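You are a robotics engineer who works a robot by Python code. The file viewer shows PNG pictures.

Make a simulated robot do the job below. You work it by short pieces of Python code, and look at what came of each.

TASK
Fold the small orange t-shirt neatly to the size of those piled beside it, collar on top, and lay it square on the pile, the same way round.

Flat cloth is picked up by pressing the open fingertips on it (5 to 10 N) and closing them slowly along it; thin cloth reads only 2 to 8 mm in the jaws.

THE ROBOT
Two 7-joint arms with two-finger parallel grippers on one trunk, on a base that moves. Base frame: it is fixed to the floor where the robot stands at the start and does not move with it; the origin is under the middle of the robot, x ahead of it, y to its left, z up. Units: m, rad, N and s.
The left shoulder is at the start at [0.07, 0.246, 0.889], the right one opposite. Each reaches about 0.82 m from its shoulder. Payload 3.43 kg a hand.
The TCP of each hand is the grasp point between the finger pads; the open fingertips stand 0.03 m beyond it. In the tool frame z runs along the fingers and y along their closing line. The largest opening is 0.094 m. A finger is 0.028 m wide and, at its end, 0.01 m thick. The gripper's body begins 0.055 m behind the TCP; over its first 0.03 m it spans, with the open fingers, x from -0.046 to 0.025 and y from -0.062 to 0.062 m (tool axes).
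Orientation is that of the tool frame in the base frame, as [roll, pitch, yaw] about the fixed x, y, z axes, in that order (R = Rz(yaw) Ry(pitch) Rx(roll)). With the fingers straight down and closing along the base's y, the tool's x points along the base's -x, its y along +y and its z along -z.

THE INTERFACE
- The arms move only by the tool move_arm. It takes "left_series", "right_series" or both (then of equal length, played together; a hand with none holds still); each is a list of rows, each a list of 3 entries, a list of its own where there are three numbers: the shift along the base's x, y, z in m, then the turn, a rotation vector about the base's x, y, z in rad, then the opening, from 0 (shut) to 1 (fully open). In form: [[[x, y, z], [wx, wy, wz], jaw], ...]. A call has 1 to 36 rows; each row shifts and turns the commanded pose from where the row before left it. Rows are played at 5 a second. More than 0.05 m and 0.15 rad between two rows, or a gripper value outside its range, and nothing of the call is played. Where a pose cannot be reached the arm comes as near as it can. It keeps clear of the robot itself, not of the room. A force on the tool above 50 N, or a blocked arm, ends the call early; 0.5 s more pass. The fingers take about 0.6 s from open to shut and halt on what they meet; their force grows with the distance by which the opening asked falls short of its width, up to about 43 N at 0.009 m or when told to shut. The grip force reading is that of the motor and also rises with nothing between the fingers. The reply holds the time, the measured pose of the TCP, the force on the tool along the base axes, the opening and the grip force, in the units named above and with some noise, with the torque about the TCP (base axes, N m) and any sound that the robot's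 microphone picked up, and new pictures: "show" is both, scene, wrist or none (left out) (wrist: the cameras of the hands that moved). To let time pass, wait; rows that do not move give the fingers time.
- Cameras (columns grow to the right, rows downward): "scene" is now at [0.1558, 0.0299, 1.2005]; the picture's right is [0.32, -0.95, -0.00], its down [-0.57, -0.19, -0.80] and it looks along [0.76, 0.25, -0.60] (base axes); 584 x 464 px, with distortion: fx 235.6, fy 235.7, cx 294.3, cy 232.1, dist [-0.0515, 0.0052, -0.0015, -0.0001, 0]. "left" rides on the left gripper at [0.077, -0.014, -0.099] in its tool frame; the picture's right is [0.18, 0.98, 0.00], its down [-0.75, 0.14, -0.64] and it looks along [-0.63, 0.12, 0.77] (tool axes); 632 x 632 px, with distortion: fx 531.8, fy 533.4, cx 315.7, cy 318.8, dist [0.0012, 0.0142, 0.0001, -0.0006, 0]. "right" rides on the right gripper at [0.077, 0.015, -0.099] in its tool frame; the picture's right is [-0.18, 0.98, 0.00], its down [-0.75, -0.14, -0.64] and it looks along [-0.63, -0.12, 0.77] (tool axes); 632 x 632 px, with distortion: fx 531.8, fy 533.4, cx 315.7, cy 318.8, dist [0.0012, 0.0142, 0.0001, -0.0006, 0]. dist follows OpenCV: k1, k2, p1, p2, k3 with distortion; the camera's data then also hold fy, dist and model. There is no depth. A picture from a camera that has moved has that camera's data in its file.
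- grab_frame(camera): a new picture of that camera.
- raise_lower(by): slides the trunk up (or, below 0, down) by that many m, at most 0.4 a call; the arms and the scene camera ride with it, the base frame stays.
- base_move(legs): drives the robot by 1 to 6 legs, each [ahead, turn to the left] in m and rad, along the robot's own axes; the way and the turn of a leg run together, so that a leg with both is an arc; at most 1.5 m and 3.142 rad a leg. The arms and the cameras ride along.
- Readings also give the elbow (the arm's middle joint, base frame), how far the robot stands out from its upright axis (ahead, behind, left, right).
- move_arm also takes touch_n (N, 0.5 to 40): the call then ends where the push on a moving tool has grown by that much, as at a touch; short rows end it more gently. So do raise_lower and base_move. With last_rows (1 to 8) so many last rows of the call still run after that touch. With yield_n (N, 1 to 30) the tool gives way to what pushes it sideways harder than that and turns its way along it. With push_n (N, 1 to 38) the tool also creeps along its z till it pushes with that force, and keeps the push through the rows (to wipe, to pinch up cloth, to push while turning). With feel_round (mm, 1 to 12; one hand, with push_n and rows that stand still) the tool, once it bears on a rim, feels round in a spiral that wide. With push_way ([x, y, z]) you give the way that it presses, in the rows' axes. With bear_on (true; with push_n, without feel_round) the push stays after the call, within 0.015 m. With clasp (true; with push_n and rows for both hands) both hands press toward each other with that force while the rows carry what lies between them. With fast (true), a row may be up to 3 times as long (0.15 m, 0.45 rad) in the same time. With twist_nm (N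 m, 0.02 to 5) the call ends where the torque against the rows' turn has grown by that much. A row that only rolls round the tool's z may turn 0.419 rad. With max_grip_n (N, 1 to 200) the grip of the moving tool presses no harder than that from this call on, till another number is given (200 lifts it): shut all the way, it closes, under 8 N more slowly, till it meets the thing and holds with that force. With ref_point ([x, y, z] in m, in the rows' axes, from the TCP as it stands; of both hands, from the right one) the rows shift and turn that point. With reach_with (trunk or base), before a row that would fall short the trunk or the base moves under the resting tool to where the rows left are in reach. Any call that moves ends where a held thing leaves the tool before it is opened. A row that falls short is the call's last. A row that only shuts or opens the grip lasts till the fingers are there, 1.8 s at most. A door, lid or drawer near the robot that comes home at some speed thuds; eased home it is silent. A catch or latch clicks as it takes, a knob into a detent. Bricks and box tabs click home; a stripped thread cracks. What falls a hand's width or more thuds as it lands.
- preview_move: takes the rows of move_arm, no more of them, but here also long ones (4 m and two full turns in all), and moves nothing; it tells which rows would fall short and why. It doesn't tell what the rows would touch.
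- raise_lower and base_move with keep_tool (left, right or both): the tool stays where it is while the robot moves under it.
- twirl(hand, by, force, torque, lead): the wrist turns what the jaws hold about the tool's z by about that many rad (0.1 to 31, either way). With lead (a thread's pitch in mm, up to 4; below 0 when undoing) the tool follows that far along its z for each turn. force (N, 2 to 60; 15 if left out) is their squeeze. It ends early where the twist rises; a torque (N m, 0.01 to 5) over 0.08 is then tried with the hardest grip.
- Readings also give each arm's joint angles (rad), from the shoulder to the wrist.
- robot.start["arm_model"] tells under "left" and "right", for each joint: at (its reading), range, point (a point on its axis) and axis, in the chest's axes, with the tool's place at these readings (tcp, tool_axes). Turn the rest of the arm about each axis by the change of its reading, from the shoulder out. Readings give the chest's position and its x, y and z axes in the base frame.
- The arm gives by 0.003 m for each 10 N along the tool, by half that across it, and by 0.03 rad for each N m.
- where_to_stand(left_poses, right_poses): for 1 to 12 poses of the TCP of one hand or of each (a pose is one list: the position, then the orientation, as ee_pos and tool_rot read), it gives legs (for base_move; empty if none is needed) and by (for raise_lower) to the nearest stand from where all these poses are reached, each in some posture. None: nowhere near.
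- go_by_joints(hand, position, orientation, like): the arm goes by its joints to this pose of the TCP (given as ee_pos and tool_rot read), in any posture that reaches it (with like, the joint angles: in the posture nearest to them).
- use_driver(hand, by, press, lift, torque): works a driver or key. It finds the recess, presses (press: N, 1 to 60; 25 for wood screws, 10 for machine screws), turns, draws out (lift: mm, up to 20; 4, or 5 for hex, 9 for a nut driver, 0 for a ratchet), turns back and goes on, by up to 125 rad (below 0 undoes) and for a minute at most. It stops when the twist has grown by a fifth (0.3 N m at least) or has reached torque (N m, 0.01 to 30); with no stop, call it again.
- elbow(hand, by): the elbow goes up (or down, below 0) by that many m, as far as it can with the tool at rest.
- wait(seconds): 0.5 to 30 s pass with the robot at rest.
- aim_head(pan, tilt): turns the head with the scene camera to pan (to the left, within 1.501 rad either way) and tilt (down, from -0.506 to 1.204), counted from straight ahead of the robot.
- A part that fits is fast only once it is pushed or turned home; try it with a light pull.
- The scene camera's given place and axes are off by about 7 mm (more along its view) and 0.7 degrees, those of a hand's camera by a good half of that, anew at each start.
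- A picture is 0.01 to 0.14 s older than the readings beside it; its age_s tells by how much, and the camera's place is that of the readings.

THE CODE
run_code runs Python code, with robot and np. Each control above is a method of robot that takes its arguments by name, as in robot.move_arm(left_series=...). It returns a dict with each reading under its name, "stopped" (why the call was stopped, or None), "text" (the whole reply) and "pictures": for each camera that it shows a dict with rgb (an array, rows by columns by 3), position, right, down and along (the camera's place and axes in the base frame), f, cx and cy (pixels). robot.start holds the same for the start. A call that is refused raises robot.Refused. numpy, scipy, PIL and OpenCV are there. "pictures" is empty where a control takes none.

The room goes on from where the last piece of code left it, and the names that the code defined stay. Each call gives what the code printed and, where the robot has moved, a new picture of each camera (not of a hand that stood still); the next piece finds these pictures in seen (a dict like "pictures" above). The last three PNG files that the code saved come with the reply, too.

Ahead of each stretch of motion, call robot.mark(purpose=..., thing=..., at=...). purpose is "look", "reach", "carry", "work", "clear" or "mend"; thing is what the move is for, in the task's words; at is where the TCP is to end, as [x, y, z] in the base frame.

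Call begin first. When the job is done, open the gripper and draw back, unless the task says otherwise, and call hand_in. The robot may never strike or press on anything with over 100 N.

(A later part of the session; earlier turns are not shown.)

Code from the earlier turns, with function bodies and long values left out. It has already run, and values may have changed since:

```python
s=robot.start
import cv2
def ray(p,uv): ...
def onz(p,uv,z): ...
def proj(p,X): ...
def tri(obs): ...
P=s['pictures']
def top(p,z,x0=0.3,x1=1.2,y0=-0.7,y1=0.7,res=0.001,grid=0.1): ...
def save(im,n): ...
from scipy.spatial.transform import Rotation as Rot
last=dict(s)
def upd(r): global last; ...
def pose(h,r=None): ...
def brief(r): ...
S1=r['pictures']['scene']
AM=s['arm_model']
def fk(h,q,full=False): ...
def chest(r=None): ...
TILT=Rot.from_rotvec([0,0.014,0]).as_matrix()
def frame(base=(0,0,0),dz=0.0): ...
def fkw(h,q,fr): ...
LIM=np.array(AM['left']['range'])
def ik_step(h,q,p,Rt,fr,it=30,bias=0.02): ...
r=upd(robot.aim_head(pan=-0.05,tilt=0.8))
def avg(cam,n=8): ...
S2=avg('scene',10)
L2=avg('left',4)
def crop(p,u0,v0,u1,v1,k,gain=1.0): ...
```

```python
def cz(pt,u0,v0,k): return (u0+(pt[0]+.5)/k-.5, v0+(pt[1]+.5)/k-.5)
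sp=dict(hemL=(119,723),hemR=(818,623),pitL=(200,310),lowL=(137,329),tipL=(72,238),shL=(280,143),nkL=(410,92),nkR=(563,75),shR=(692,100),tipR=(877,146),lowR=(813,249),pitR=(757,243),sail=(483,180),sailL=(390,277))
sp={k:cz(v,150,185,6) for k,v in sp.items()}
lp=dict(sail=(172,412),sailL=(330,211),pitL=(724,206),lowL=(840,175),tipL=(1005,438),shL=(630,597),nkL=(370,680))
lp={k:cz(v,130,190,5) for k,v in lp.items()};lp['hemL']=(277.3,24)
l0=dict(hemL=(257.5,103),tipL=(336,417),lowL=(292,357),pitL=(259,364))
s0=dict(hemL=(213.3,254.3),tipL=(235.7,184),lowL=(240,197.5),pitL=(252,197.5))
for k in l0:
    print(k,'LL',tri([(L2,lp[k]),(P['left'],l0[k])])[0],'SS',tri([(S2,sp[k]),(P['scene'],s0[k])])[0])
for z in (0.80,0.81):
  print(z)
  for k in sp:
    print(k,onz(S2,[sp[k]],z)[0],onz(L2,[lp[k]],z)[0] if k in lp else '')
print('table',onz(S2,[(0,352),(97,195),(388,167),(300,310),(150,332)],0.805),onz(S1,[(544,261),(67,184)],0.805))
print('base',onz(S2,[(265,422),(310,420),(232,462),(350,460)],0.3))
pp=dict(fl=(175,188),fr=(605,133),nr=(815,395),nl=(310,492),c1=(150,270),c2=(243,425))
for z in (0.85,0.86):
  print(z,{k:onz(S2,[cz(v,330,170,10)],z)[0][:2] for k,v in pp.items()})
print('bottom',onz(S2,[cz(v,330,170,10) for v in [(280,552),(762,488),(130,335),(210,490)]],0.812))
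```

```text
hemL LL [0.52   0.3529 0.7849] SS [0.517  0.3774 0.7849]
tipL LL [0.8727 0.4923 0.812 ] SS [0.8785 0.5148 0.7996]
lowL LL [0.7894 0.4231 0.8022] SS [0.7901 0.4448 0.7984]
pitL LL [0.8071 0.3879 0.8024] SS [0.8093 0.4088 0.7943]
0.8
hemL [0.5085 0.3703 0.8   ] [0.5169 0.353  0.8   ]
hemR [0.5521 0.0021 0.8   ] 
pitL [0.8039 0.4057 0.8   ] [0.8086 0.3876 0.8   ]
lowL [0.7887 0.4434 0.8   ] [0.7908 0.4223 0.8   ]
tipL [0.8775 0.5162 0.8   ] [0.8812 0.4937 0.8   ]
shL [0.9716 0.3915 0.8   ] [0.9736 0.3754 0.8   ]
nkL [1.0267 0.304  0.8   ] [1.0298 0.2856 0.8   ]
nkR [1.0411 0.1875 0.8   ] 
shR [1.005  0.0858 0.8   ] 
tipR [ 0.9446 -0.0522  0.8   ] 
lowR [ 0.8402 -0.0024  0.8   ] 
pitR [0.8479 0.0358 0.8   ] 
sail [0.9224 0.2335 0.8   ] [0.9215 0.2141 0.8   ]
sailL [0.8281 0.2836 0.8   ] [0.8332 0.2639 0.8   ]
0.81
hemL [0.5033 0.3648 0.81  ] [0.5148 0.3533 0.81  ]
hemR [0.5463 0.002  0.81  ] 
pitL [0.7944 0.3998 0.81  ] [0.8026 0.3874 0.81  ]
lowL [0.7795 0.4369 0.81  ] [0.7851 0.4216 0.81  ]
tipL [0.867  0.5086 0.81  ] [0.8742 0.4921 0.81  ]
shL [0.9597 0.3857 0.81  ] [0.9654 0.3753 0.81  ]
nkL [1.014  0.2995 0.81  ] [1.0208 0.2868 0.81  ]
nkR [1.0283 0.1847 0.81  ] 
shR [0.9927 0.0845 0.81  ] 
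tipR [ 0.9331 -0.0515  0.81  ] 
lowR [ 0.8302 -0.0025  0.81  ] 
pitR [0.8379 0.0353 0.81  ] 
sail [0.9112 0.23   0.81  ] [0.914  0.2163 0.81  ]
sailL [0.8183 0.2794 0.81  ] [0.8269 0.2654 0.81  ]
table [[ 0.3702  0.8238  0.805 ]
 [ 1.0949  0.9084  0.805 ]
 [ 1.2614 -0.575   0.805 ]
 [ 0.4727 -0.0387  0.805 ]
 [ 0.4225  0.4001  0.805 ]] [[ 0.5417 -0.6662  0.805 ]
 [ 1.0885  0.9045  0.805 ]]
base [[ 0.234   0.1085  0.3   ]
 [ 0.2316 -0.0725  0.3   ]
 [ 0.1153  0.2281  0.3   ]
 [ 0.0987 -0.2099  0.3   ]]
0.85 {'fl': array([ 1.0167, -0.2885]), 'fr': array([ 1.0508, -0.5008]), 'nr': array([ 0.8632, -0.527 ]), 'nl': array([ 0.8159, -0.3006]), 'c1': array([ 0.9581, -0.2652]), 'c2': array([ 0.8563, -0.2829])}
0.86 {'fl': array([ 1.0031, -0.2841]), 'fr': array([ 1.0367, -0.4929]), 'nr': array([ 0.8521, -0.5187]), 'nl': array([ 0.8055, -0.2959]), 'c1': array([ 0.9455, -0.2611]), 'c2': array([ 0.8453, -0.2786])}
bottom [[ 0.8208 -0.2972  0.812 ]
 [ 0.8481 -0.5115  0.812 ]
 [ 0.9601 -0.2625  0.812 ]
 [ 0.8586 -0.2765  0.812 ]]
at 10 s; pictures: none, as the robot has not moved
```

```python
def ori(psi,tilt=0,tdir=0):
    # fingers down, tool x (camera side) toward azimuth psi; then fingers tilted by tilt toward azimuth tdir (degrees)
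    R=Rot.from_euler('xyz',[np.pi,0,np.radians(psi)])
    a=np.radians(tdir)
    return Rot.from_rotvec(np.radians(tilt)*np.array([np.sin(a),-np.cos(a),0]))*R
print(ori(180,20,0).as_matrix())
def pv(h,wps,jaw=1.0):
    p,R=pose(h);rows=[]
    for q,Q in wps:
        rows.append([list(np.array(q)-p),list((Q*R.inv()).as_rotvec()),jaw]);p,R=np.array(q),Q
    return robot.preview_move(**{h+'_series':rows})['text']
for psi in (180,270,90):
  for tgt in [(0.1,-0.08,0.85),(0.1,0,0.85),(0.1,-0.08,0.75),(0.1,-0.08,1.0),(0.8,-0.08,0.83)]:
    print(psi,tgt,pv('right',[((0.45,-0.15,0.9),ori(180+(psi-180)/2)),((0.42,tgt[1],tgt[2]),ori(psi)),(tgt,ori(psi))]))
```

```text
[[-0.9397  0.      0.342 ]
 [ 0.      1.      0.    ]
 [-0.342   0.     -0.9397]]
180 (0.1, -0.08, 0.85) right hand would fall short: row 3 (row 3: joint 4 at its end (1 is at the shoulder); short by 0.093 m and 0.0 rad; no clear posture reaches the last pose from here; it does with the base -0.1 m ahead and 0.0 to the left; it does with the tool turned by [0.0, 0.524, 0.0] rad about the base axes; with reach_with the robot looks for a place from which the rows are in reach)
180 (0.1, 0, 0.85) right hand would fall short: row 3 (row 3: the arm would meet the robot's body; short by 0.094 m and 0.0 rad; no clear posture reaches the last pose from here; it does with the base -0.1 m ahead and 0.0 to the left; it does with the tool turned by [0.0, 0.524, 0.0] rad about the base axes; with reach_with the robot looks for a place from which the rows are in reach)
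180 (0.1, -0.08, 0.75) every row is in reach
180 (0.1, -0.08, 1.0) right hand would fall short: row 3 (row 3: joint 4 at its end (1 is at the shoulder); short by 0.161 m and 0.0 rad; no clear posture reaches the last pose from here; it does with the base -0.1 m ahead and 0.0 to the left and the trunk moved by -0.3; with reach_with the robot looks for a place from which the rows are in reach)
180 (0.8, -0.08, 0.83) right hand would fall short: row 3 (row 3: joint 7 at its end (1 is at the shoulder); short by 0.159 m and 0.0 rad; no clear posture reaches the last pose from here; it does with the base 0.2 m ahead and 0.0 to the left; with reach_with the robot looks for a place from which the rows are in reach)
270 (0.1, -0.08, 0.85) right hand would fall short: row 1, 2, 3 (row 1: joint 7 at its end (1 is at the shoulder); short by 0.011 m and 0.052 rad; no clear posture reaches the last pose from here; it does with the base -0.1 m ahead and 0.0 to the left; it does with the tool turned by [0.0, 0.524, 0.0] rad about the base axes; with reach_with the robot looks for a place from which the rows are in reach)
270 (0.1, 0, 0.85) right hand would fall short: row 1, 2, 3 (row 1: joint 7 at its end (1 is at the shoulder); short by 0.011 m and 0.052 rad; no clear posture reaches the last pose from here; it does with the base -0.1 m ahead and 0.0 to the left; it does with the tool turned by [0.0, 0.524, 0.0] rad about the base axes; with reach_with the robot looks for a place from which the rows are in reach)
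270 (0.1, -0.08, 0.75) right hand would fall short: row 1, 2, 3 (row 1: joint 7 at its end (1 is at the shoulder); short by 0.011 m and 0.052 rad; another posture of the arm reaches the last pose; with reach_with the robot looks for a place from which the rows are in reach)
270 (0.1, -0.08, 1.0) right hand would fall short: row 1, 2, 3 (row 1: joint 7 at its end (1 is at the shoulder); short by 0.011 m and 0.052 rad; no clear posture reaches the last pose from here; it does with the base -0.2 m ahead and 0.0 to the left; with reach_with the robot looks for a place from which the rows are in reach)
270 (0.8, -0.08, 0.83) right hand would fall short: row 1, 2, 3 (row 1: joint 7 at its end (1 is at the shoulder); short by 0.011 m and 0.052 rad; no clear posture reaches the last pose from here; it does with the base 0.2 m ahead and 0.0 to the left; with reach_with the robot looks for a place from which the rows are in reach)
90 (0.1, -0.08, 0.85) right hand would fall short: row 3 (row 3: joint 4 at its end (1 is at the shoulder); short by 0.094 m and 0.0 rad; no clear posture reaches the last pose from here; it does with the base -0.1 m ahead and 0.0 to the left; it does with the tool turned by [0.0, 0.524, 0.0] rad about the base axes; with reach_with the robot looks for a place from which the rows are in reach)
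90 (0.1, 0, 0.85) right hand would fall short: row 3 (row 3: the arm would meet the robot's body; short by 0.094 m and 0.0 rad; no clear posture reaches the last pose from here; it does with the base -0.1 m ahead and 0.0 to the left; it does with the tool turned by [0.0, 0.524, 0.0] rad about the base axes; with reach_with the robot looks for a place from which the rows are in reach)
90 (0.1, -0.08, 0.75) every row is in reach
90 (0.1, -0.08, 1.0) right hand would fall short: row 3 (row 3: joint 4 at its end (1 is at the shoulder); short by 0.162 m and 0.0 rad; no clear posture reaches the last pose from here; it does with the base -0.2 m ahead and 0.0 to the left; with reach_with the robot looks for a place from which the rows are in reach)
90 (0.8, -0.08, 0.83) right hand would fall short: row 3 (row 3: the arm is stretched; short by 0.148 m and 0.0 rad; no clear posture reaches the last pose from here; it does with the base 0.2 m ahead and 0.0 to the left; with reach_with the robot looks for a place from which the rows are in reach)
at 10 s; pictures: scene
```

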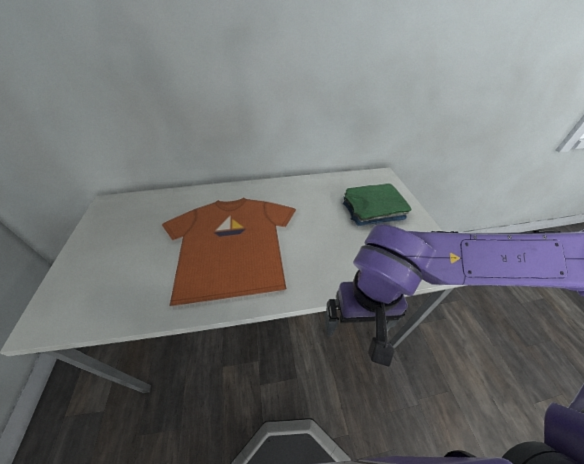

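```python
FR=frame(dz=0.3)
rng=np.random.default_rng(0)
def sols(h,p,R,fr=FR,n=40):
    out=[]
    for i in range(n):
        q0=np.array([rng.uniform(0.8,2.4),rng.uniform(0.5,1.4),rng.uniform(0.2,1.5),rng.uniform(0.8,2.2),rng.uniform(-2.8,2.8),rng.uniform(-2.8,2.8),rng.uniform(-3,3)])
        q,e,er,el=ik_step(h,q0,np.array(p),R.as_matrix(),fr,it=60,bias=0.1)
        if e<0.002 and er<0.01 and not any(np.abs(q-o[0]).max()<0.8 for o in out): out.append((q,el))
    return out
for h,p,psi in [('left',(0.45,0.08,0.83),90),('left',(0.45,0.08,0.83),180),('left',(0.45,0.08,0.83),0),('left',(0.45,-0.1,0.88),180),('left',(0.45,0.165,1.33),90)]:
    print(h,p,psi)
    for q,el in sols(h,p,ori(psi)): print('   ',q.round(2),el.round(2))
```

```text
left (0.45, 0.08, 0.83) 90
    [1.85 0.32 0.78 1.81 1.44 0.97 2.65] [0.36 0.32 1.24]
    [ 1.72  0.42  0.93  1.81 -1.27 -1.14  0.09] [0.36 0.34 1.21]
    [0.99 0.58 1.76 1.81 0.46 1.86 2.17] [0.3  0.38 1.05]
    [ 2.18 -0.23  0.32  1.81 -0.28 -0.43 -0.73] [0.33 0.17 1.32]
    [ 0.41  0.27  2.42  1.81 -0.47  2.46  1.42] [0.22 0.3  0.93]
left (0.45, 0.08, 0.83) 180
    [ 1.66  0.47  1.01  1.81  1.17  1.22 -2.13] [0.36 0.35 1.19]
    [ 1.77  0.39  0.88  1.81 -1.24 -1.09  1.64] [0.36 0.34 1.22]
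    [ 0.39  0.26  2.44  1.81 -0.5   2.48  2.97] [0.21 0.3  0.93]
    [ 2.2  -0.28  0.29  1.81 -0.14 -0.41  0.72] [0.33 0.16 1.32]
left (0.45, 0.08, 0.83) 0
    [ 1.59  0.5   1.08  1.81 -1.33 -1.29 -1.44] [0.35 0.36 1.18]
    [1.3  0.58 1.41 1.81 0.79 1.58 0.82] [0.33 0.38 1.11]
    [2.04 0.08 0.54 1.81 1.85 0.68 1.05] [0.36 0.26 1.29]
    [ 2.15 -0.16  0.37  1.81 -0.49 -0.47 -2.12] [0.34 0.19 1.32]
left (0.45, -0.1, 0.88) 180
    [ 1.61 -0.04  1.2   1.4   1.25  1.44 -2.13] [0.37 0.21 1.19]
    [ 1.99 -0.29  0.79  1.4  -0.6  -1.    1.52] [0.34 0.14 1.27]
    [ 0.56 -0.28  2.35  1.4  -0.83  2.59  2.98] [0.25 0.15 0.97]
    [ 1.25  0.02  1.6   1.4  -1.32 -1.86  1.97] [0.36 0.22 1.09]
    [ 1.11  0.01  1.74  1.4   0.41  2.01 -2.47] [0.35 0.22 1.06]
left (0.45, 0.165, 1.33) 90
    [2.6  0.6  1.2  1.49 1.44 2.41 1.51] [0.23 0.39 1.4 ]
    [ 2.87  0.45  0.79  1.49  0.22 -2.15 -0.16] [0.18 0.35 1.44]
at 10 s; pictures: none, as the robot has not moved
```

```python
from scipy.spatial.transform import Slerp
def follow(h,q,wps,fr=FR,bias=0.01,verbose=True):
    q=np.array(q,float)
    for name,p,R in wps:
        t,Rm,_,_=fkw(h,q,fr);R0=Rot.from_matrix(Rm);p=np.array(p);w=(R*R0.inv()).as_rotvec()
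        n=int(max(np.linalg.norm(p-t)/0.03,np.linalg.norm(w)/0.1))+1;worst=0;marg=9
        for i in range(1,n+1):
            q,e,er,el=ik_step(h,q,t+(p-t)*i/n,(Rot.from_rotvec(w*i/n)*R0).as_matrix(),fr,it=12,bias=bias);worst=max(worst,e,er*0.3)
            marg=min(marg,(q-LIM[:,0]).min(),(LIM[:,1]-q).min())
        if verbose: print(h[0],name.ljust(8),q.round(2),'el',el.round(2),'err %.3f marg %.2f'%(worst,marg))
    return q
qB=[1.6,0.6,1.1,1.7,-1.3,-1.3,0]
wl=[('pre',(0.54,0.335,0.98),ori(96.7)),('pinch',(0.54,0.335,0.83),ori(96.7)),('hang',(0.44,0.2,1.35),ori(96.7)),('lay1',(0.61,0.22,1.17),ori(96.7)),('drive',(0.32,0.16,1.17),ori(90)),('lay2',(0.645,0.16,0.84),ori(90)),
 ('Lpin',(0.65,0.16,0.83),ori(0)),('Lend',(0.65,0.04,0.84),ori(0)),('Rpin',(0.3,-0.22,0.83),ori(0)),('Rend',(0.3,0.03,0.84),ori(0)),
 ('hem',(0.635,0.08,0.83),ori(90)),('apex',(0.41,0.08,1.05),ori(90)),('hemend',(0.3,0.08,0.85),ori(90,20,0)),('fold',(0.45,0.08,0.83),ori(90)),('lift',(0.45,0.08,1.15),ori(90)),('rot',(0.48,0.0,1.15),ori(180)),('laid',(0.48,-0.22,0.89),ori(180))]
wr=[('pre',(0.58,0.02,0.98),ori(-83.3)),('pinch',(0.58,0.02,0.83),ori(-83.3)),('hang',(0.48,-0.11,1.35),ori(-83.3)),('lay1',(0.65,-0.09,1.17),ori(-83.3)),('drive',(0.32,-0.16,1.17),ori(-90)),('lay2',(0.645,-0.16,0.84),ori(-90)),
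 ('Lpin',(0.3,0.22,0.83),ori(0)),('Lend',(0.3,-0.03,0.84),ori(0)),('Rpin',(0.65,-0.16,0.83),ori(0)),('Rend',(0.65,-0.04,0.84),ori(0)),
 ('hem',(0.635,-0.08,0.83),ori(-90)),('apex',(0.41,-0.08,1.05),ori(-90)),('hemend',(0.3,-0.08,0.85),ori(-90,20,0)),('fold',(0.45,-0.08,0.83),ori(-90)),('lift',(0.45,-0.08,1.15),ori(-90)),('rot',(0.63,0.0,1.15),ori(0)),('laid',(0.63,-0.22,0.89),ori(0))]
Q0={}
for h,w in(('left',wl),('right',wr)):
    q,e,er,el=ik_step(h,qB,np.array(w[0][1]),w[0][2].as_matrix(),FR,it=60,bias=0.02);Q0[h]=q
    follow(h,q,w)
```

```text
l pre      [ 1.9   1.07  1.13  1.68 -0.93 -1.67 -0.39] el [0.25 0.49 1.23] err 0.000 marg 0.84
l pinch    [ 1.59  0.96  1.08  1.53 -1.19 -1.28 -0.53] el [0.27 0.47 1.18] err 0.000 marg 0.85
l hang     [ 2.7   0.65  1.1   1.48  0.23 -2.49  0.3 ] el [0.21 0.4  1.4 ] err 0.000 marg 0.27
l lay1     [ 2.09  0.56  1.26  1.18 -0.45 -2.11 -0.15] el [0.32 0.38 1.3 ] err 0.000 marg 0.34
l drive    [ 2.49  0.99  1.3   2.33 -0.23 -1.98  0.37] el [0.2  0.47 1.33] err 0.000 marg 0.18
l lay2     [ 1.46  0.32  1.25  0.91 -1.03 -1.44 -0.57] el [0.37 0.31 1.14] err 0.000 marg 0.20
l Lpin     [ 1.37  0.3   1.41  0.84 -1.14 -1.5  -2.14] el [0.36 0.3  1.12] err 0.000 marg 0.70
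l Lend     [ 1.35 -0.08  1.42  0.48 -1.11 -1.56 -2.1 ] el [0.36 0.19 1.12] err 0.000 marg 0.32
l Rpin     [ 1.32 -0.38  1.25  1.27 -1.28 -1.55 -0.94] el [0.33 0.11 1.11] err 0.023 marg 0.02
l Rend     [ 1.5   0.41  1.12  2.18 -1.51 -1.46 -0.87] el [0.36 0.34 1.15] err 0.000 marg 0.12
l hem      [ 1.42  0.13  1.26  0.81 -1.04 -1.45 -0.47] el [0.37 0.26 1.13] err 0.000 marg 0.37
l apex     [ 2.06  0.64  1.26  2.09 -0.75 -1.65  0.28] el [0.31 0.4  1.29] err 0.000 marg 0.43
l hemend   [ 1.7   0.4   0.86  2.44 -1.91 -1.51  1.11] el [0.36 0.34 1.2 ] err 0.000 marg 0.07
l fold     [ 1.67  0.46  0.99  1.81 -1.3  -1.21  0.11] el [0.36 0.35 1.19] err 0.000 marg 0.15
l lift     [ 2.29  0.56  1.24  1.84 -0.42 -1.81  0.15] el [0.29 0.38 1.35] err 0.000 marg 0.56
l rot      [ 2.49  0.13  0.93  1.55 -0.16 -1.55  1.42] el [0.28 0.26 1.41] err 0.000 marg 0.47
l laid     [ 1.51 -0.38  1.18  0.64 -0.86 -1.56  1.62] el [0.34 0.11 1.16] err 0.100 marg 0.02
r pre      [ 1.73  0.08  1.3   1.12 -0.82 -1.68 -0.19] el [ 0.38 -0.24  1.22] err 0.000 marg 0.48
r pinch    [ 1.45 -0.01  1.21  0.92 -1.05 -1.42 -0.34] el [ 0.37 -0.22  1.14] err 0.000 marg 0.39
r hang     [ 2.52  0.38  1.25  1.22  0.19 -2.48  0.13] el [ 0.26 -0.33  1.41] err 0.000 marg 0.38
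r lay1     [ 1.97  0.08  1.33  0.66 -0.41 -2.18 -0.36] el [ 0.36 -0.24  1.29] err 0.000 marg 0.43
r drive    [ 2.5   0.99  1.29  2.33 -0.23 -1.97  0.36] el [ 0.2  -0.47  1.33] err 0.000 marg 0.18
r lay2     [ 1.46  0.32  1.24  0.91 -1.02 -1.44 -0.57] el [ 0.37 -0.31  1.14] err 0.000 marg 0.20
r Lpin     [ 1.31 -0.38  1.27  1.26 -1.3  -1.57 -0.93] el [ 0.33 -0.11  1.11] err 0.020 marg 0.02
r Lend     [ 1.48  0.42  1.14  2.18 -1.51 -1.48 -0.86] el [ 0.36 -0.34  1.15] err 0.000 marg 0.13
r Rpin     [ 1.38  0.3   1.39  0.84 -1.13 -1.49 -2.15] el [ 0.36 -0.3   1.12] err 0.000 marg 0.37
r Rend     [ 1.36 -0.08  1.4   0.48 -1.09 -1.55 -2.1 ] el [ 0.36 -0.19  1.12] err 0.000 marg 0.32
r hem      [ 1.44  0.13  1.22  0.81 -1.01 -1.43 -0.48] el [ 0.37 -0.26  1.14] err 0.000 marg 0.34
r apex     [ 2.1   0.63  1.23  2.09 -0.74 -1.62  0.26] el [ 0.31 -0.39  1.3 ] err 0.000 marg 0.43
r hemend   [ 1.75  0.37  0.83  2.44 -1.91 -1.47  1.13] el [ 0.36 -0.33  1.21] err 0.000 marg 0.07
r fold     [ 1.7   0.44  0.95  1.81 -1.28 -1.17  0.1 ] el [ 0.36 -0.35  1.2 ] err 0.000 marg 0.15
r lift     [ 2.32  0.55  1.2   1.83 -0.41 -1.78  0.12] el [ 0.29 -0.37  1.35] err 0.000 marg 0.56
r rot      [ 1.85 -0.11  1.58  0.57 -0.61 -2.24 -1.65] el [ 0.36 -0.19  1.26] err 0.000 marg 0.29
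r laid     [ 1.43  0.58  1.51  1.16 -1.14 -1.65 -2.05] el [ 0.34 -0.38  1.14] err 0.000 marg 0.41
at 10 s; pictures: none, as the robot has not moved
```

```python
PHI=np.radians(6.7);U=np.array([np.cos(PHI),np.sin(PHI),0]);V=np.array([-np.sin(PHI),np.cos(PHI),0]);Z=np.array([0,0,1.])
def uv(u,v,z): return u*U+v*V+z*Z
def touv(p): p=np.array(p);return np.stack([p@U,p@V,p[...,2]],-1)
pre={'left':(np.array([0.549,0.336,0.94]),ori(96.7)),'right':(np.array([0.585,0.018,0.94]),ori(-83.3))}
for h in('right','left'):
    p,R=pre[h];q,e,er,el=ik_step(h,Q0[h],p,R.as_matrix(),FR,it=40,bias=0.01)
    robot.mark(purpose='reach',thing='orange t-shirt',at=list(p))
    try:
        r=upd(robot.go_by_joints(hand=h,position=list(p),orientation=list(R.as_euler('xyz')),like=list(q)))
        print(h,q.round(2),r[h+'_joint angles']);brief(r);print(r['text'][:200])
    except robot.Refused as ex: print('refused',h,ex)
```

```text
right [ 1.65  0.06  1.27  1.07 -0.89 -1.61 -0.23] [1.707, 0.04, 1.171, 1.066, -0.81, -1.538, -0.278]
t 14.0 stopped None
left [0.4425, 0.3887, 1.4426] [-3.14, 0.002, 3.138] F [0.0, 0.5, -0.6] w 0.094 f 0.0
right [0.5849, 0.0186, 0.9395] [3.138, 0.002, -1.456] F [0.2, 0.0, 0.1] w 0.094 f 0.0
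clock: 14.0
left_ee_pos: [0.4425, 0.3887, 1.4426]
left_tool_rot: [-3.14, 0.002, 3.138]
left_contact_force: [0.0, 0.5, -0.6]
left_ft_torque: [-0.06, 0.0, -0.02]
left_grip_width: 0.094
left_finger_force
left [ 1.81  1.03  1.12  1.62 -1.   -1.56 -0.44] [1.88, 1.009, 1.021, 1.62, -0.984, -1.503, -0.471]
t 19.9 stopped None
left [0.549, 0.3358, 0.9404] [3.14, 0.003, 1.689] F [0.5, -0.5, 0.8] w 0.094 f 0.1
right [0.5849, 0.019, 0.9396] [3.138, 0.002, -1.454] F [0.4, 0.2, 0.3] w 0.094 f 0.1
clock: 19.9
left_ee_pos: [0.549, 0.3358, 0.9404]
left_tool_rot: [3.14, 0.003, 1.689]
left_contact_force: [0.5, -0.5, 0.8]
left_ft_torque: [0.06, 0.05, -0.01]
left_grip_width: 0.094
left_finger_force:
at 20 s; pictures: scene, right, left
```

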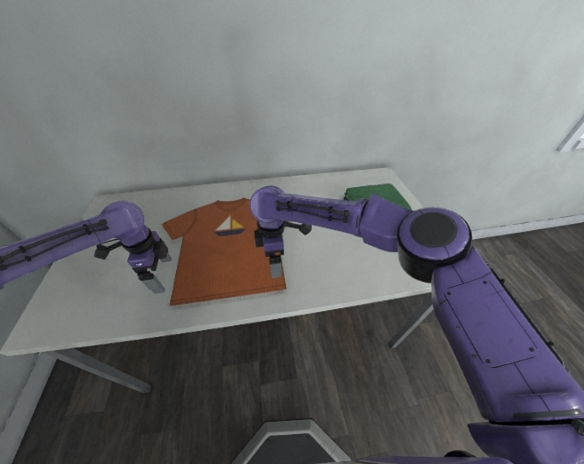

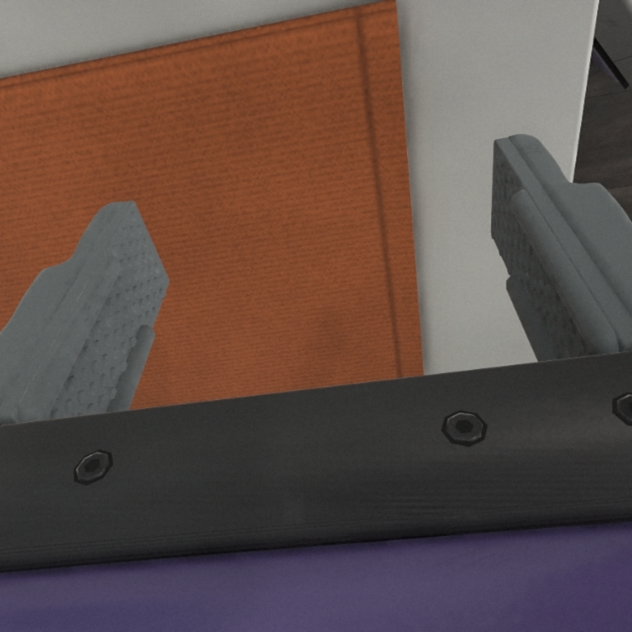

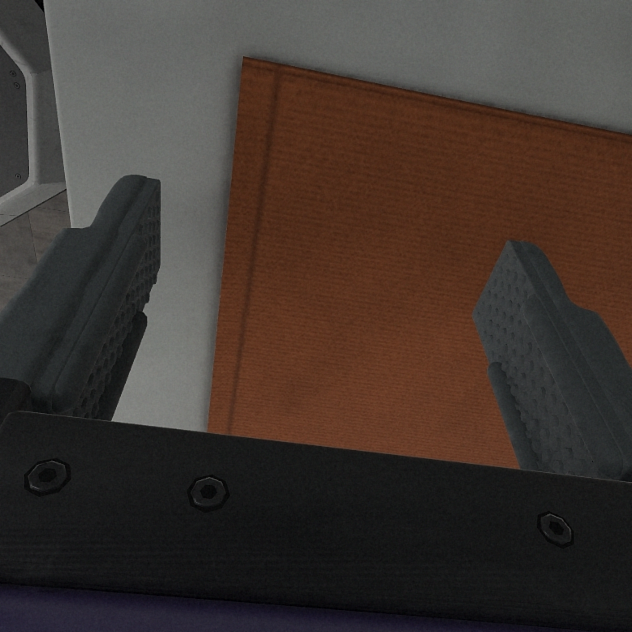

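```python
L3=seen['left'];R3=seen['right'];S3=seen['scene']
print(tri([(L3,(243.5,57)),(P['left'],l0['hemL']),(L2,lp['hemL'])]))
for z in (0.79,0.8,0.81):
    print(z,'L',touv(onz(L3,[(243.5,57),(208,430),(630,134),(48,20),(70,220)],z)).tolist().__repr__()[:0],touv(onz(L3,[(243.5,57),(208,430),(630,134),(48,20),(70,220)],z))[:,:2].ravel())
    print(z,'R',touv(onz(R3,[(396,-1),(423,373),(0,77),(598,5),(575,175)],z))[:,:2].ravel())
def tips(h,w,r=None):
    p,R=pose(h,r)
    return np.array([p+R.apply([x,y*w/2,0.03]) for y in(-1,1) for x in(0.014,-0.014)])
print(proj(L3,tips('left',0.094)));print(proj(R3,tips('right',0.094)))
print(proj(S3,tips('left',0.094)),proj(S3,tips('right',0.094)))
save(np.hstack([crop(S3,120,250,180,310,8),crop(S3,245,240,305,300,8)]),'c0.png')
```

```text
(array([0.5137, 0.3522, 0.8122]), [array([ -2.6, -11.5]), array([-3.3,  3.2]), array([-0.9, -0.8])])
0.79 L  [0.551  0.2799 0.55   0.0198 0.734  0.2798 0.4702 0.2788 0.4686 0.1836]
0.79 R [ 0.543  -0.0811  0.5448  0.139   0.717  -0.0835  0.4623 -0.0632  0.4621  0.0116]
0.8 L  [0.5517 0.2826 0.5508 0.0329 0.7274 0.2825 0.4742 0.2815 0.4727 0.1902]
0.8 R [ 0.5441 -0.0829  0.5458  0.1283  0.711  -0.0852  0.4665 -0.0657  0.4664  0.0061]
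0.81 L  [0.5525 0.2853 0.5516 0.0461 0.7208 0.2852 0.4782 0.2843 0.4768 0.1967]
0.81 R [ 0.5451 -0.0847  0.5467  0.1176  0.7051 -0.0869  0.4708 -0.0683  0.4706  0.0005]
[[142.7167 161.4278]
 [145.0262 253.6132]
 [493.3347 221.7034]
 [457.4393 301.0514]]
[[137.6115 221.5922]
 [173.7553 300.674 ]
 [486.4389 160.6556]
 [484.7452 252.542 ]]
[[162.3975 288.9737]
 [172.6309 287.6041]
 [168.561  261.8644]
 [177.9169 260.6661]] [[281.6566 248.0329]
 [272.8394 249.1633]
 [285.9398 272.6921]
 [276.3253 274.0384]]
at 20 s; pictures: c0.png
```

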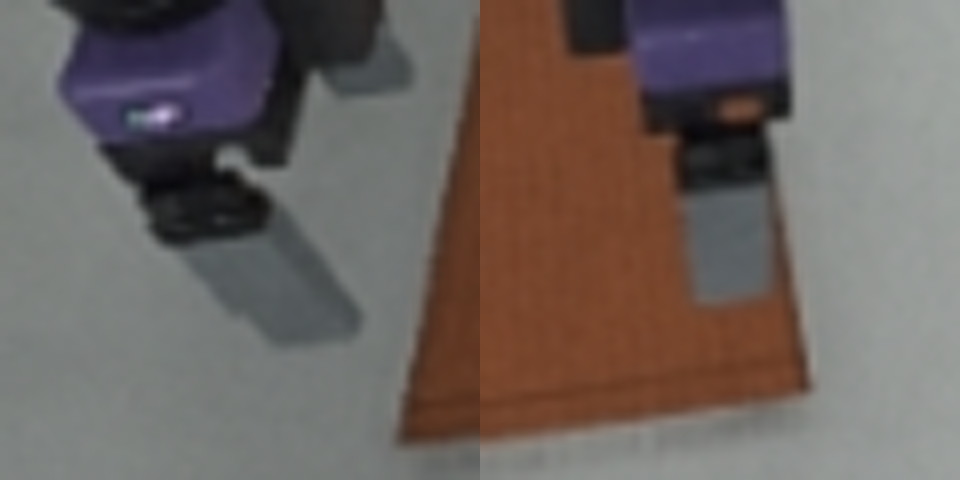

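```python
from scipy.optimize import least_squares
def corr(p,e):
    M=np.stack([p['right'],p['down'],p['along']],1);U_,_,Vt=np.linalg.svd(M);M=U_@Vt
    q=dict(p);q['position']=np.array(p['position'])+M@e[:3];M2=M@Rot.from_rotvec(e[3:6]).as_matrix()
    q['right'],q['down'],q['along']=M2.T;return q
OBS=[];FIX=[]
for k,v in sp.items():OBS.append(('scene',S2,k,v,0.4))
for k,v in s0.items():OBS.append(('scene',P['scene'],k,v,0.6))
OBS+=[('scene',S1,'hemL',(116,291),0.6),('scene',S1,'hemR',(284,271.5),0.6),('scene',S1,'tipL',(131.5,207),0.7),('scene',S1,'tipR',(296.3,194),0.7)]
for k,v in lp.items():OBS.append(('left',L2,k,v,0.8))
for k,v in l0.items():OBS.append(('left',P['left'],k,v,1.0))
OBS+=[('left',L3,'hemL',(243.5,57),1.5),('right',R3,'hemR',(396,-1),2.5),('right',P['right'],'hemR',(392,375),1.5)]
for X,v in zip(tips('left',0.094),[(160,180),(159,272),(507,241),(473,316)]):FIX.append(('left',L3,X,v,3))
for X,v in zip(tips('right',0.094),[(134,202),(169,280),(494,140),(492,236)]):FIX.append(('right',R3,X,v,3))
p,R=pose('left')
FIX+=[('scene',S3,p+R.apply([0.013,-0.056,0.029]),cz((275,347),120,250,8),0.8),('scene',S3,p+R.apply([-0.013,-0.056,0.029]),cz((356,335),120,250,8),0.8),('scene',S3,p+R.apply([0.014,0.047,0.03]),cz((340,97),120,250,8),0.8),('scene',S3,p+R.apply([-0.014,0.047,0.03]),cz((411,88),120,250,8),0.8)]
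p,R=pose('right')
FIX+=[('scene',S3,p+R.apply([-0.013,0.056,0.029]),cz((217,305),245,240,8),0.8),('scene',S3,p+R.apply([0.013,0.056,0.029]),cz((292,300),245,240,8),0.8)]
names=list(sp);CI={'scene':0,'left':1,'right':2}
def solve(zprior=(0.8,0.05)):
    def res(x):
        E=x[:18].reshape(3,6);zc=x[18];XY=x[19:].reshape(-1,2);o=[]
        for c,p,k,v,sg in OBS:o+=list((proj(corr(p,E[CI[c]]),[*XY[names.index(k)],zc])[0]-v)/sg)
        for c,p,X,v,sg in FIX:o+=list((proj(corr(p,E[CI[c]]),X)[0]-v)/sg)
        sg=np.array([[.005,.005,.008,.008,.008,.008],[.003,.003,.004,.005,.005,.005],[.003,.003,.004,.005,.005,.005]])
        return np.r_[o,(E/sg).ravel(),(zc-zprior[0])/zprior[1]]
    x0=np.r_[np.zeros(18),0.8,np.array([onz(S2,[sp[k]],0.8)[0][:2] for k in names]).ravel()]
    r=least_squares(res,x0,x_scale=0.01);return r
r_=solve();EC=r_.x[:18].reshape(3,6);print(EC,r_.x[18],r_.cost,np.abs(r_.fun).max());print(r_.fun.round(1))
LM={k:np.r_[xy,r_.x[18]] for k,xy in zip(names,r_.x[19:].reshape(-1,2))}
for k in names:print(k,touv(LM[k]))
def C(cam,p=None): return corr(p if p is not None else seen[cam],EC[CI[cam]])
print(touv(pose('left')[0]),touv(pose('right')[0]))
```

```text
[[ 0.0067 -0.0022  0.0102 -0.0033  0.0098 -0.0018]
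 [-0.0044 -0.0043  0.0001  0.0034  0.0009  0.0011]
 [-0.0004  0.0038  0.0037 -0.005   0.0005 -0.0037]] 0.8018383123419002 23.473455889174645 1.6200847601393775
[ 0.2 -0.   0.3  0.4 -0.8 -0.1 -0.3  0.9  0.1 -0.7 -1.4 -0.1 -0.3 -0.3  0.   0.   0.   0.  -0.2  0.2  0.   0.   0.   0.   0.4  1.2  0.7 -0.2 -0.9 -0.5 -0.3
  0.1  1.1  0.9  0.5 -0.4 -0.3 -0.1 -0.5  0.7  1.2 -0.2  0.2 -0.3  0.2  0.7  0.6 -0.2  0.  -0.2  0.9  0.3  0.6  0.5 -1.2  0.1 -0.2 -0.2  0.4 -0.8 -0.8  0.9
  0.1 -1.5 -0.6  0.5 -0.3  0.  -0.1  0.  -0.4 -0.1  0.1  0.5 -0.2  0.2  0.3 -0.5  0.6 -0.6 -0.6  0.2  0.1 -0.2  0.9  1.4 -0.2 -0.6 -0.5 -0.3  0.8 -0.5  0.4
 -0.3 -0.4  0.6  0.4  0.4  0.4 -0.8  0.1 -1.6  1.3 -0.4  1.3 -0.4  1.2 -0.2 -1.5 -1.4  0.   0.7  0.2  0.2 -0.1  1.3  0.9 -1.   0.1 -0.7  0. ]
hemL [0.5472 0.2871 0.8018]
hemR [ 0.5466 -0.0773  0.8018]
pitL [0.8387 0.2871 0.8018]
lowL [0.8259 0.3244 0.8018]
tipL [0.9235 0.3841 0.8018]
shL [0.9999 0.2543 0.8018]
nkL [1.044  0.1609 0.8018]
nkR [1.0442 0.0451 0.8018]
shR [ 0.998  -0.0496  0.8018]
tipR [ 0.9236 -0.1769  0.8018]
lowR [ 0.8278 -0.1161  0.8018]
pitR [ 0.8397 -0.0796  0.8018]
sail [0.931  0.1035 0.8018]
sailL [0.8484 0.1632 0.8018]
[0.5844 0.2695 0.9404] [ 0.5831 -0.0494  0.9396]
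at 20 s; pictures: none, as the robot has not moved
```

```python
JAW={'left':1.0,'right':1.0}
def path_rows(paths,step=0.04,astep=0.12,nmin=None):
    # paths: hand -> list of (pos,Rot,jaw) ; same number of waypoints for both hands
    hs=list(paths);cur={h:(*pose(h),JAW[h]) for h in hs};rows={h:[] for h in hs}
    for i in range(len(paths[hs[0]])):
        st=step[i] if isinstance(step,(list,tuple)) else step
        n=1
        for h in hs:
            p,R,j=paths[h][i];n=max(n,int(np.ceil(np.linalg.norm(p-cur[h][0])/st-1e-6)),int(np.ceil((R*cur[h][1].inv()).magnitude()/astep-1e-6)))
        for h in hs:
            p,R,j=paths[h][i];p0,R0,j0=cur[h]
            for k in range(n):rows[h].append([[float(a) for a in (p-p0)/n],[float(a) for a in (R*R0.inv()).as_rotvec()/n],float(j0+(j-j0)*(k+1)/n)])
            cur[h]=(np.array(p),R,j)
    return {h+'_series':v for h,v in rows.items()}
def brief(r):
    print('t',r.get('clock'),'stopped',r['stopped'],'|',r['text'].split('clock:')[0].strip()[:400])
    for h in('left','right'):
        print(' ',h,'uv',touv(r[h+'_ee_pos']),'rot',r[h+'_tool_rot'],'F',r[h+'_contact_force'],'w',r[h+'_grip_width'],'f',r[h+'_finger_force'],'q',np.round(r[h+'_joint angles'],2))
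def go(paths,step=0.04,astep=0.12,check=True,**kw):
    rows=path_rows(paths,step,astep)
    if check:
        t=robot.preview_move(**rows)['text']
        if 'every row' not in t: print('PREVIEW',t);raise RuntimeError('short')
    r=upd(robot.move_arm(**rows,**kw))
    for h in paths:JAW[h]=paths[h][-1][2]
    brief(r);return r
def tdeg(psi,tilt=0,tdir=0): return ori(psi+6.7,tilt,tdir+6.7)
OL,OR=tdeg(90),tdeg(-90)
pl,pr=uv(0.578,0.262,0),uv(0.578,-0.052,0)
robot.mark(purpose='reach',thing='orange t-shirt',at=list(pl+0.83*Z))
go({'left':[(pl+0.865*Z,OL,0.53),(pl+0.846*Z,OL,0.53)],'right':[(pr+0.865*Z,OR,0.53),(pr+0.846*Z,OR,0.53)]},step=[0.027,0.012])
r=go({'left':[(pl+0.82*Z,OL,0.53)],'right':[(pr+0.82*Z,OR,0.53)]},step=0.003,touch_n=4)
print(r['text'])
```

```text
t 21.9 stopped None | 
  left uv [0.5785 0.2622 0.8455] rot [-3.138, -0.002, 1.689] F [0.2, 0.1, 0.9] w 0.0498 f 0.1 q [ 1.68  0.93  0.99  1.54 -1.14 -1.27 -0.52]
  right uv [ 0.5773 -0.0526  0.8455] rot [-3.14, 0.002, -1.454] F [0.0, 0.3, 0.9] w 0.05 f 0.0 q [ 1.56 -0.01  1.07  0.99 -0.92 -1.35 -0.36]
t 23.9 stopped stopped in row 7 (left hand): the force on the tool changed by as much as was asked; the commanded pose now lies on the row's line, as far along as the tool got | 
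  left uv [0.5774 0.2614 0.8333] rot [-3.138, -0.002, 1.688] F [0.3, -0.2, 1.8] w 0.0498 f 0.1 q [ 1.66  0.91  0.98  1.52 -1.15 -1.24 -0.54]
  right uv [ 0.5787 -0.0524  0.8333] rot [3.138, -0.005, -1.454] F [0.4, 0.3, 2.1] w 0.05 f 0.1 q [ 1.52 -0.04  1.06  0.93 -0.92 -1.34 -0.39]
clock: 23.9
left_ee_pos: [0.543, 0.327, 0.8333]
left_tool_rot: [-3.138, -0.002, 1.688]
left_contact_force: [0.3, -0.2, 1.8]
left_ft_torque: [0.01, 0.02, 0.01]
left_grip_width: 0.0498
left_finger_force: 0.1
left_joint angles: [1.662, 0.913, 0.983, 1.524, -1.148, -1.236, -0.536]
left_elbow: [0.267, 0.46, 1.19]
right_ee_pos: [0.5809, 0.0155, 0.8333]
right_tool_rot: [3.138, -0.005, -1.454]
right_contact_force: [0.4, 0.3, 2.1]
right_ft_torque: [-0.01, 0.02, 0.0]
right_grip_width: 0.05
right_finger_force: 0.1
right_joint angles: [1.524, -0.037, 1.061, 0.929, -0.923, -1.344, -0.387]
right_elbow: [0.357, -0.21, 1.161]
left joints allow a turn about the tool's z of: [2.443, -4.887]
right joints allow a turn about the tool's z of: [3.84, -2.618]
trunk travel left (down, up): [-0.769, 0.071]
robot x, y, heading: [0.0021, -0.0021, 0.001]
stands out: [0.64, 0.27, 0.54, 0.31]
chest position: [0.0162, 0.0, 1.1908]
chest axes: [[0.9999, 0.0, -0.0136], [0.0, 1.0, 0.0001], [0.0136, -0.0001, 0.9999]]
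head pan, tilt: [-0.052, 0.799]
stopped in row 7 (left hand): the force on the tool changed by as much as was asked; the commanded pose now lies on the row's line, as far along as the tool got
at 24 s; pictures: scene, right, left
```

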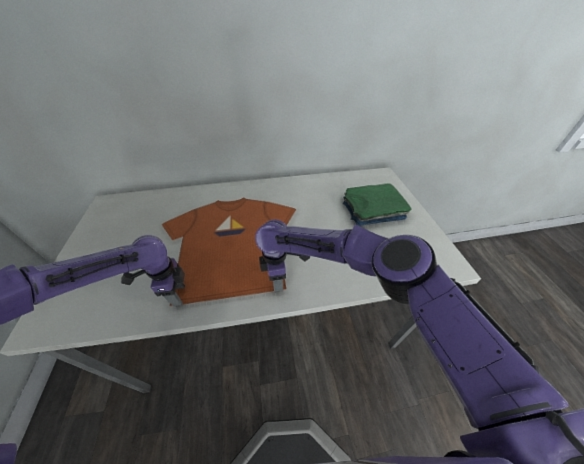

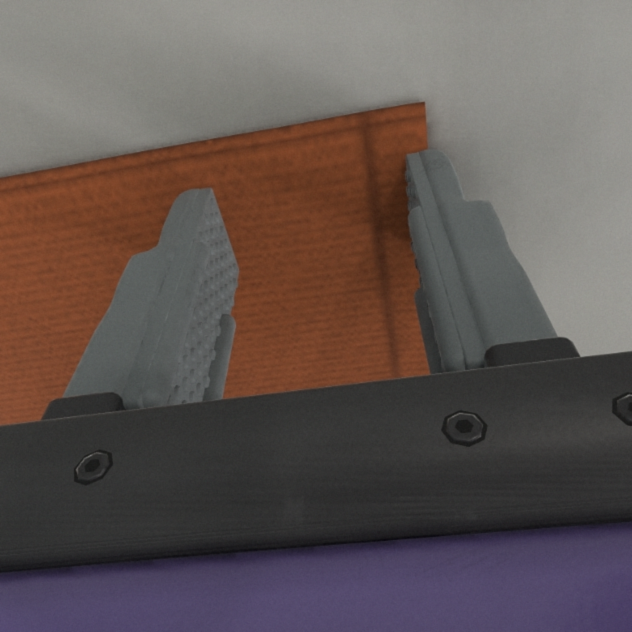

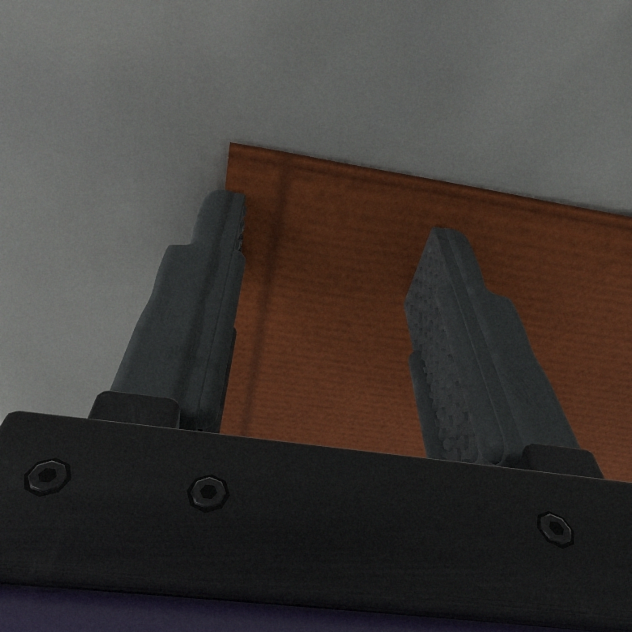

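```python
def pinch(hs,push=7,per=0.005,hold=3,**kw):
    j0=max(JAW[h] for h in hs);n=int(np.ceil(j0*0.094/per))
    rows={}
    for h in hs:
        js=[JAW[h]]*hold+[JAW[h]*(1-(k+1)/n) for k in range(n)]+[0.0]*2
        rows[h+'_series']=[[[0,0,0],[0,0,0],float(max(j,0))] for j in js];JAW[h]=0.0
    r=upd(robot.move_arm(**rows,push_n=push,**kw));brief(r);return r
robot.mark(purpose='work',thing='orange t-shirt',at=list(pose('left')[0]))
r=pinch(['left','right']);print(r['text'][-400:])
```

```text
t 51.5 stopped None | 
  left uv [0.5778 0.2616 0.8327] rot [-3.142, 0.0, 1.688] F [-0.6, -0.7, 6.4] w 0.0061 f 5.8 q [ 1.67  0.91  0.96  1.52 -1.14 -1.22 -0.55]
  right uv [ 0.5777 -0.053   0.8327] rot [3.138, -0.003, -1.457] F [-1.1, 0.2, 7.2] w 0.0062 f 5.2 q [ 1.53 -0.04  1.05  0.93 -0.91 -1.33 -0.39]
low a turn about the tool's z of: [2.443, -4.887]
right joints allow a turn about the tool's z of: [3.84, -2.618]
trunk travel left (down, up): [-0.769, 0.071]
robot x, y, heading: [0.0021, -0.0021, 0.001]
stands out: [0.64, 0.27, 0.54, 0.31]
chest position: [0.0151, -0.0003, 1.1909]
chest axes: [[0.9999, 0.0, -0.0125], [0.0, 1.0, 0.0003], [0.0125, -0.0003, 0.9999]]
head pan, tilt: [-0.052, 0.799]
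at 52 s; pictures: scene, right, left
```

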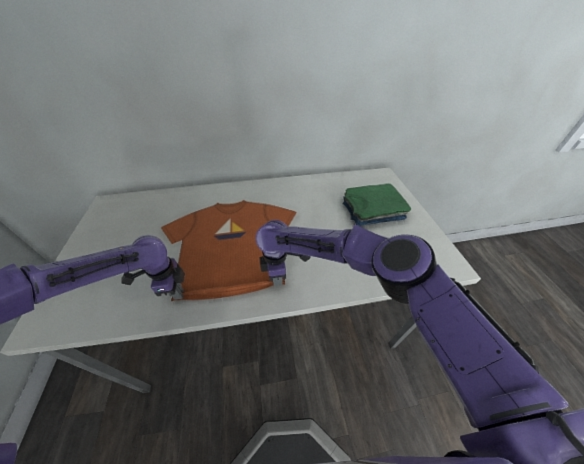

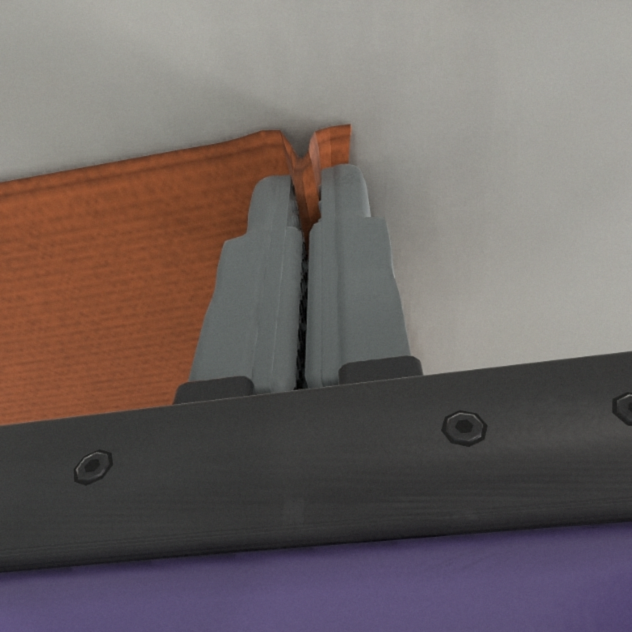

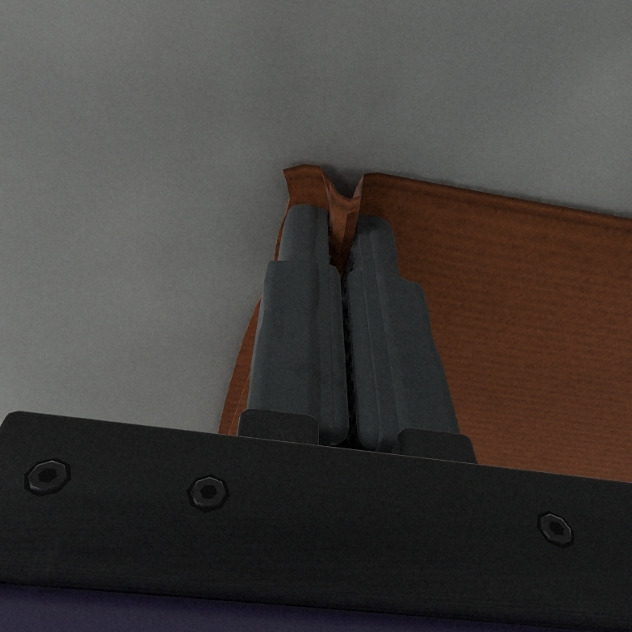

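```python
def pair(u,vc,z,half,OLt=None,ORt=None,j=0.0):
    return (uv(u,vc+half,z),OLt or OL,j),(uv(u,vc-half,z),ORt or OR,j)
def both(ws): return {'left':[w[0] for w in ws],'right':[w[1] for w in ws]}
H=0.157
robot.mark(purpose='work',thing='orange t-shirt',at=list(uv(0.47,-0.02+H,1.31)))
r=go(both([pair(0.58,0.105,0.86,H),pair(0.60,0.10,0.98,H),pair(0.59,0.06,1.15,H),pair(0.54,0.01,1.27,H),pair(0.49,-0.015,1.305,H),pair(0.47,-0.02,1.31,H)]),step=[0.014,0.03,0.035,0.03,0.022,0.011])
```

```text
t 56.5 stopped None | 
  left uv [0.4692 0.1378 1.3068] rot [-3.138, -0.002, 1.686] F [-0.2, -0.6, 0.4] w 0.0034 f 43.4 q [ 2.69  0.66  1.02  1.6   0.06 -2.26  0.14]
  right uv [ 0.4713 -0.1767  1.3067] rot [-3.135, -0.002, -1.454] F [0.4, 0.5, -0.5] w 0.0034 f 43.3 q [ 2.46  0.47  1.24  1.38  0.   -2.3   0.03]
at 57 s; pictures: scene, right, left
```

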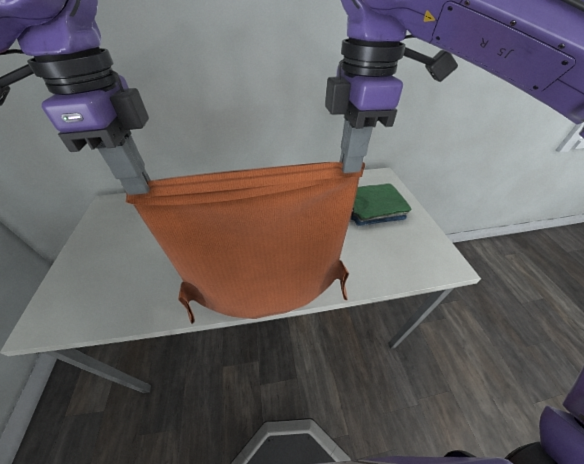

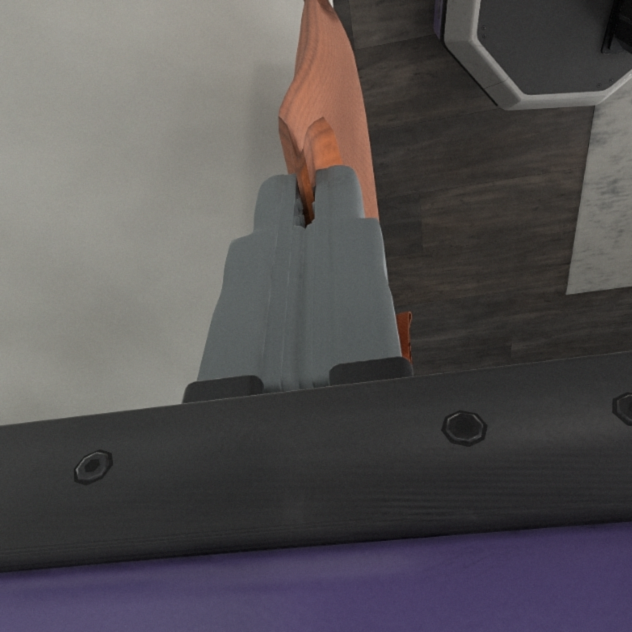

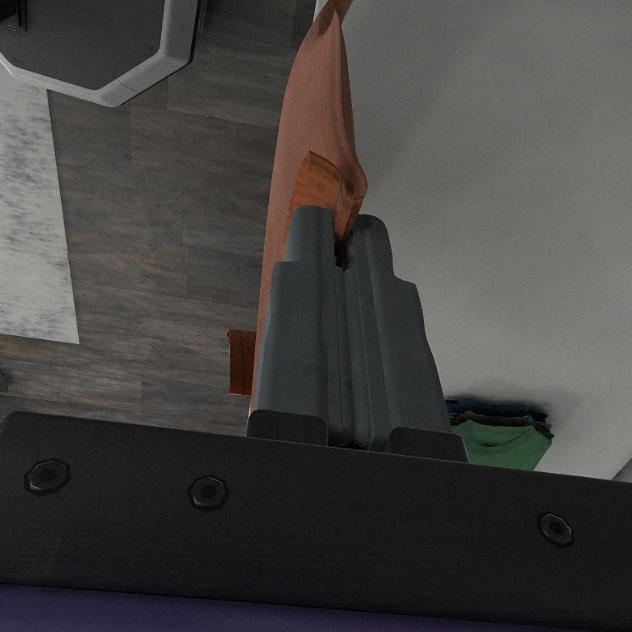

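```python
S4=avg('scene',4);L4=avg('left',4)
save(crop(S4,120,150,380,340,4,1.2),'c0.png');save(crop(L4,430,380,580,480,7,2.2),'c1.png')
print(onz(C('scene',S4),[(255,318),(192,322),(346,299)],0.85))
print(touv(onz(C('scene',S4),[(255,318),(192,322),(346,299)],0.9)))
```

```text
[[ 0.4374  0.0753  0.85  ]
 [ 0.433   0.2468  0.85  ]
 [ 0.4805 -0.1865  0.85  ]]
[[ 0.4209  0.0195  0.9   ]
 [ 0.4354  0.1767  0.9   ]
 [ 0.4322 -0.2246  0.9   ]]
at 60 s; pictures: c0.png, c1.png
```

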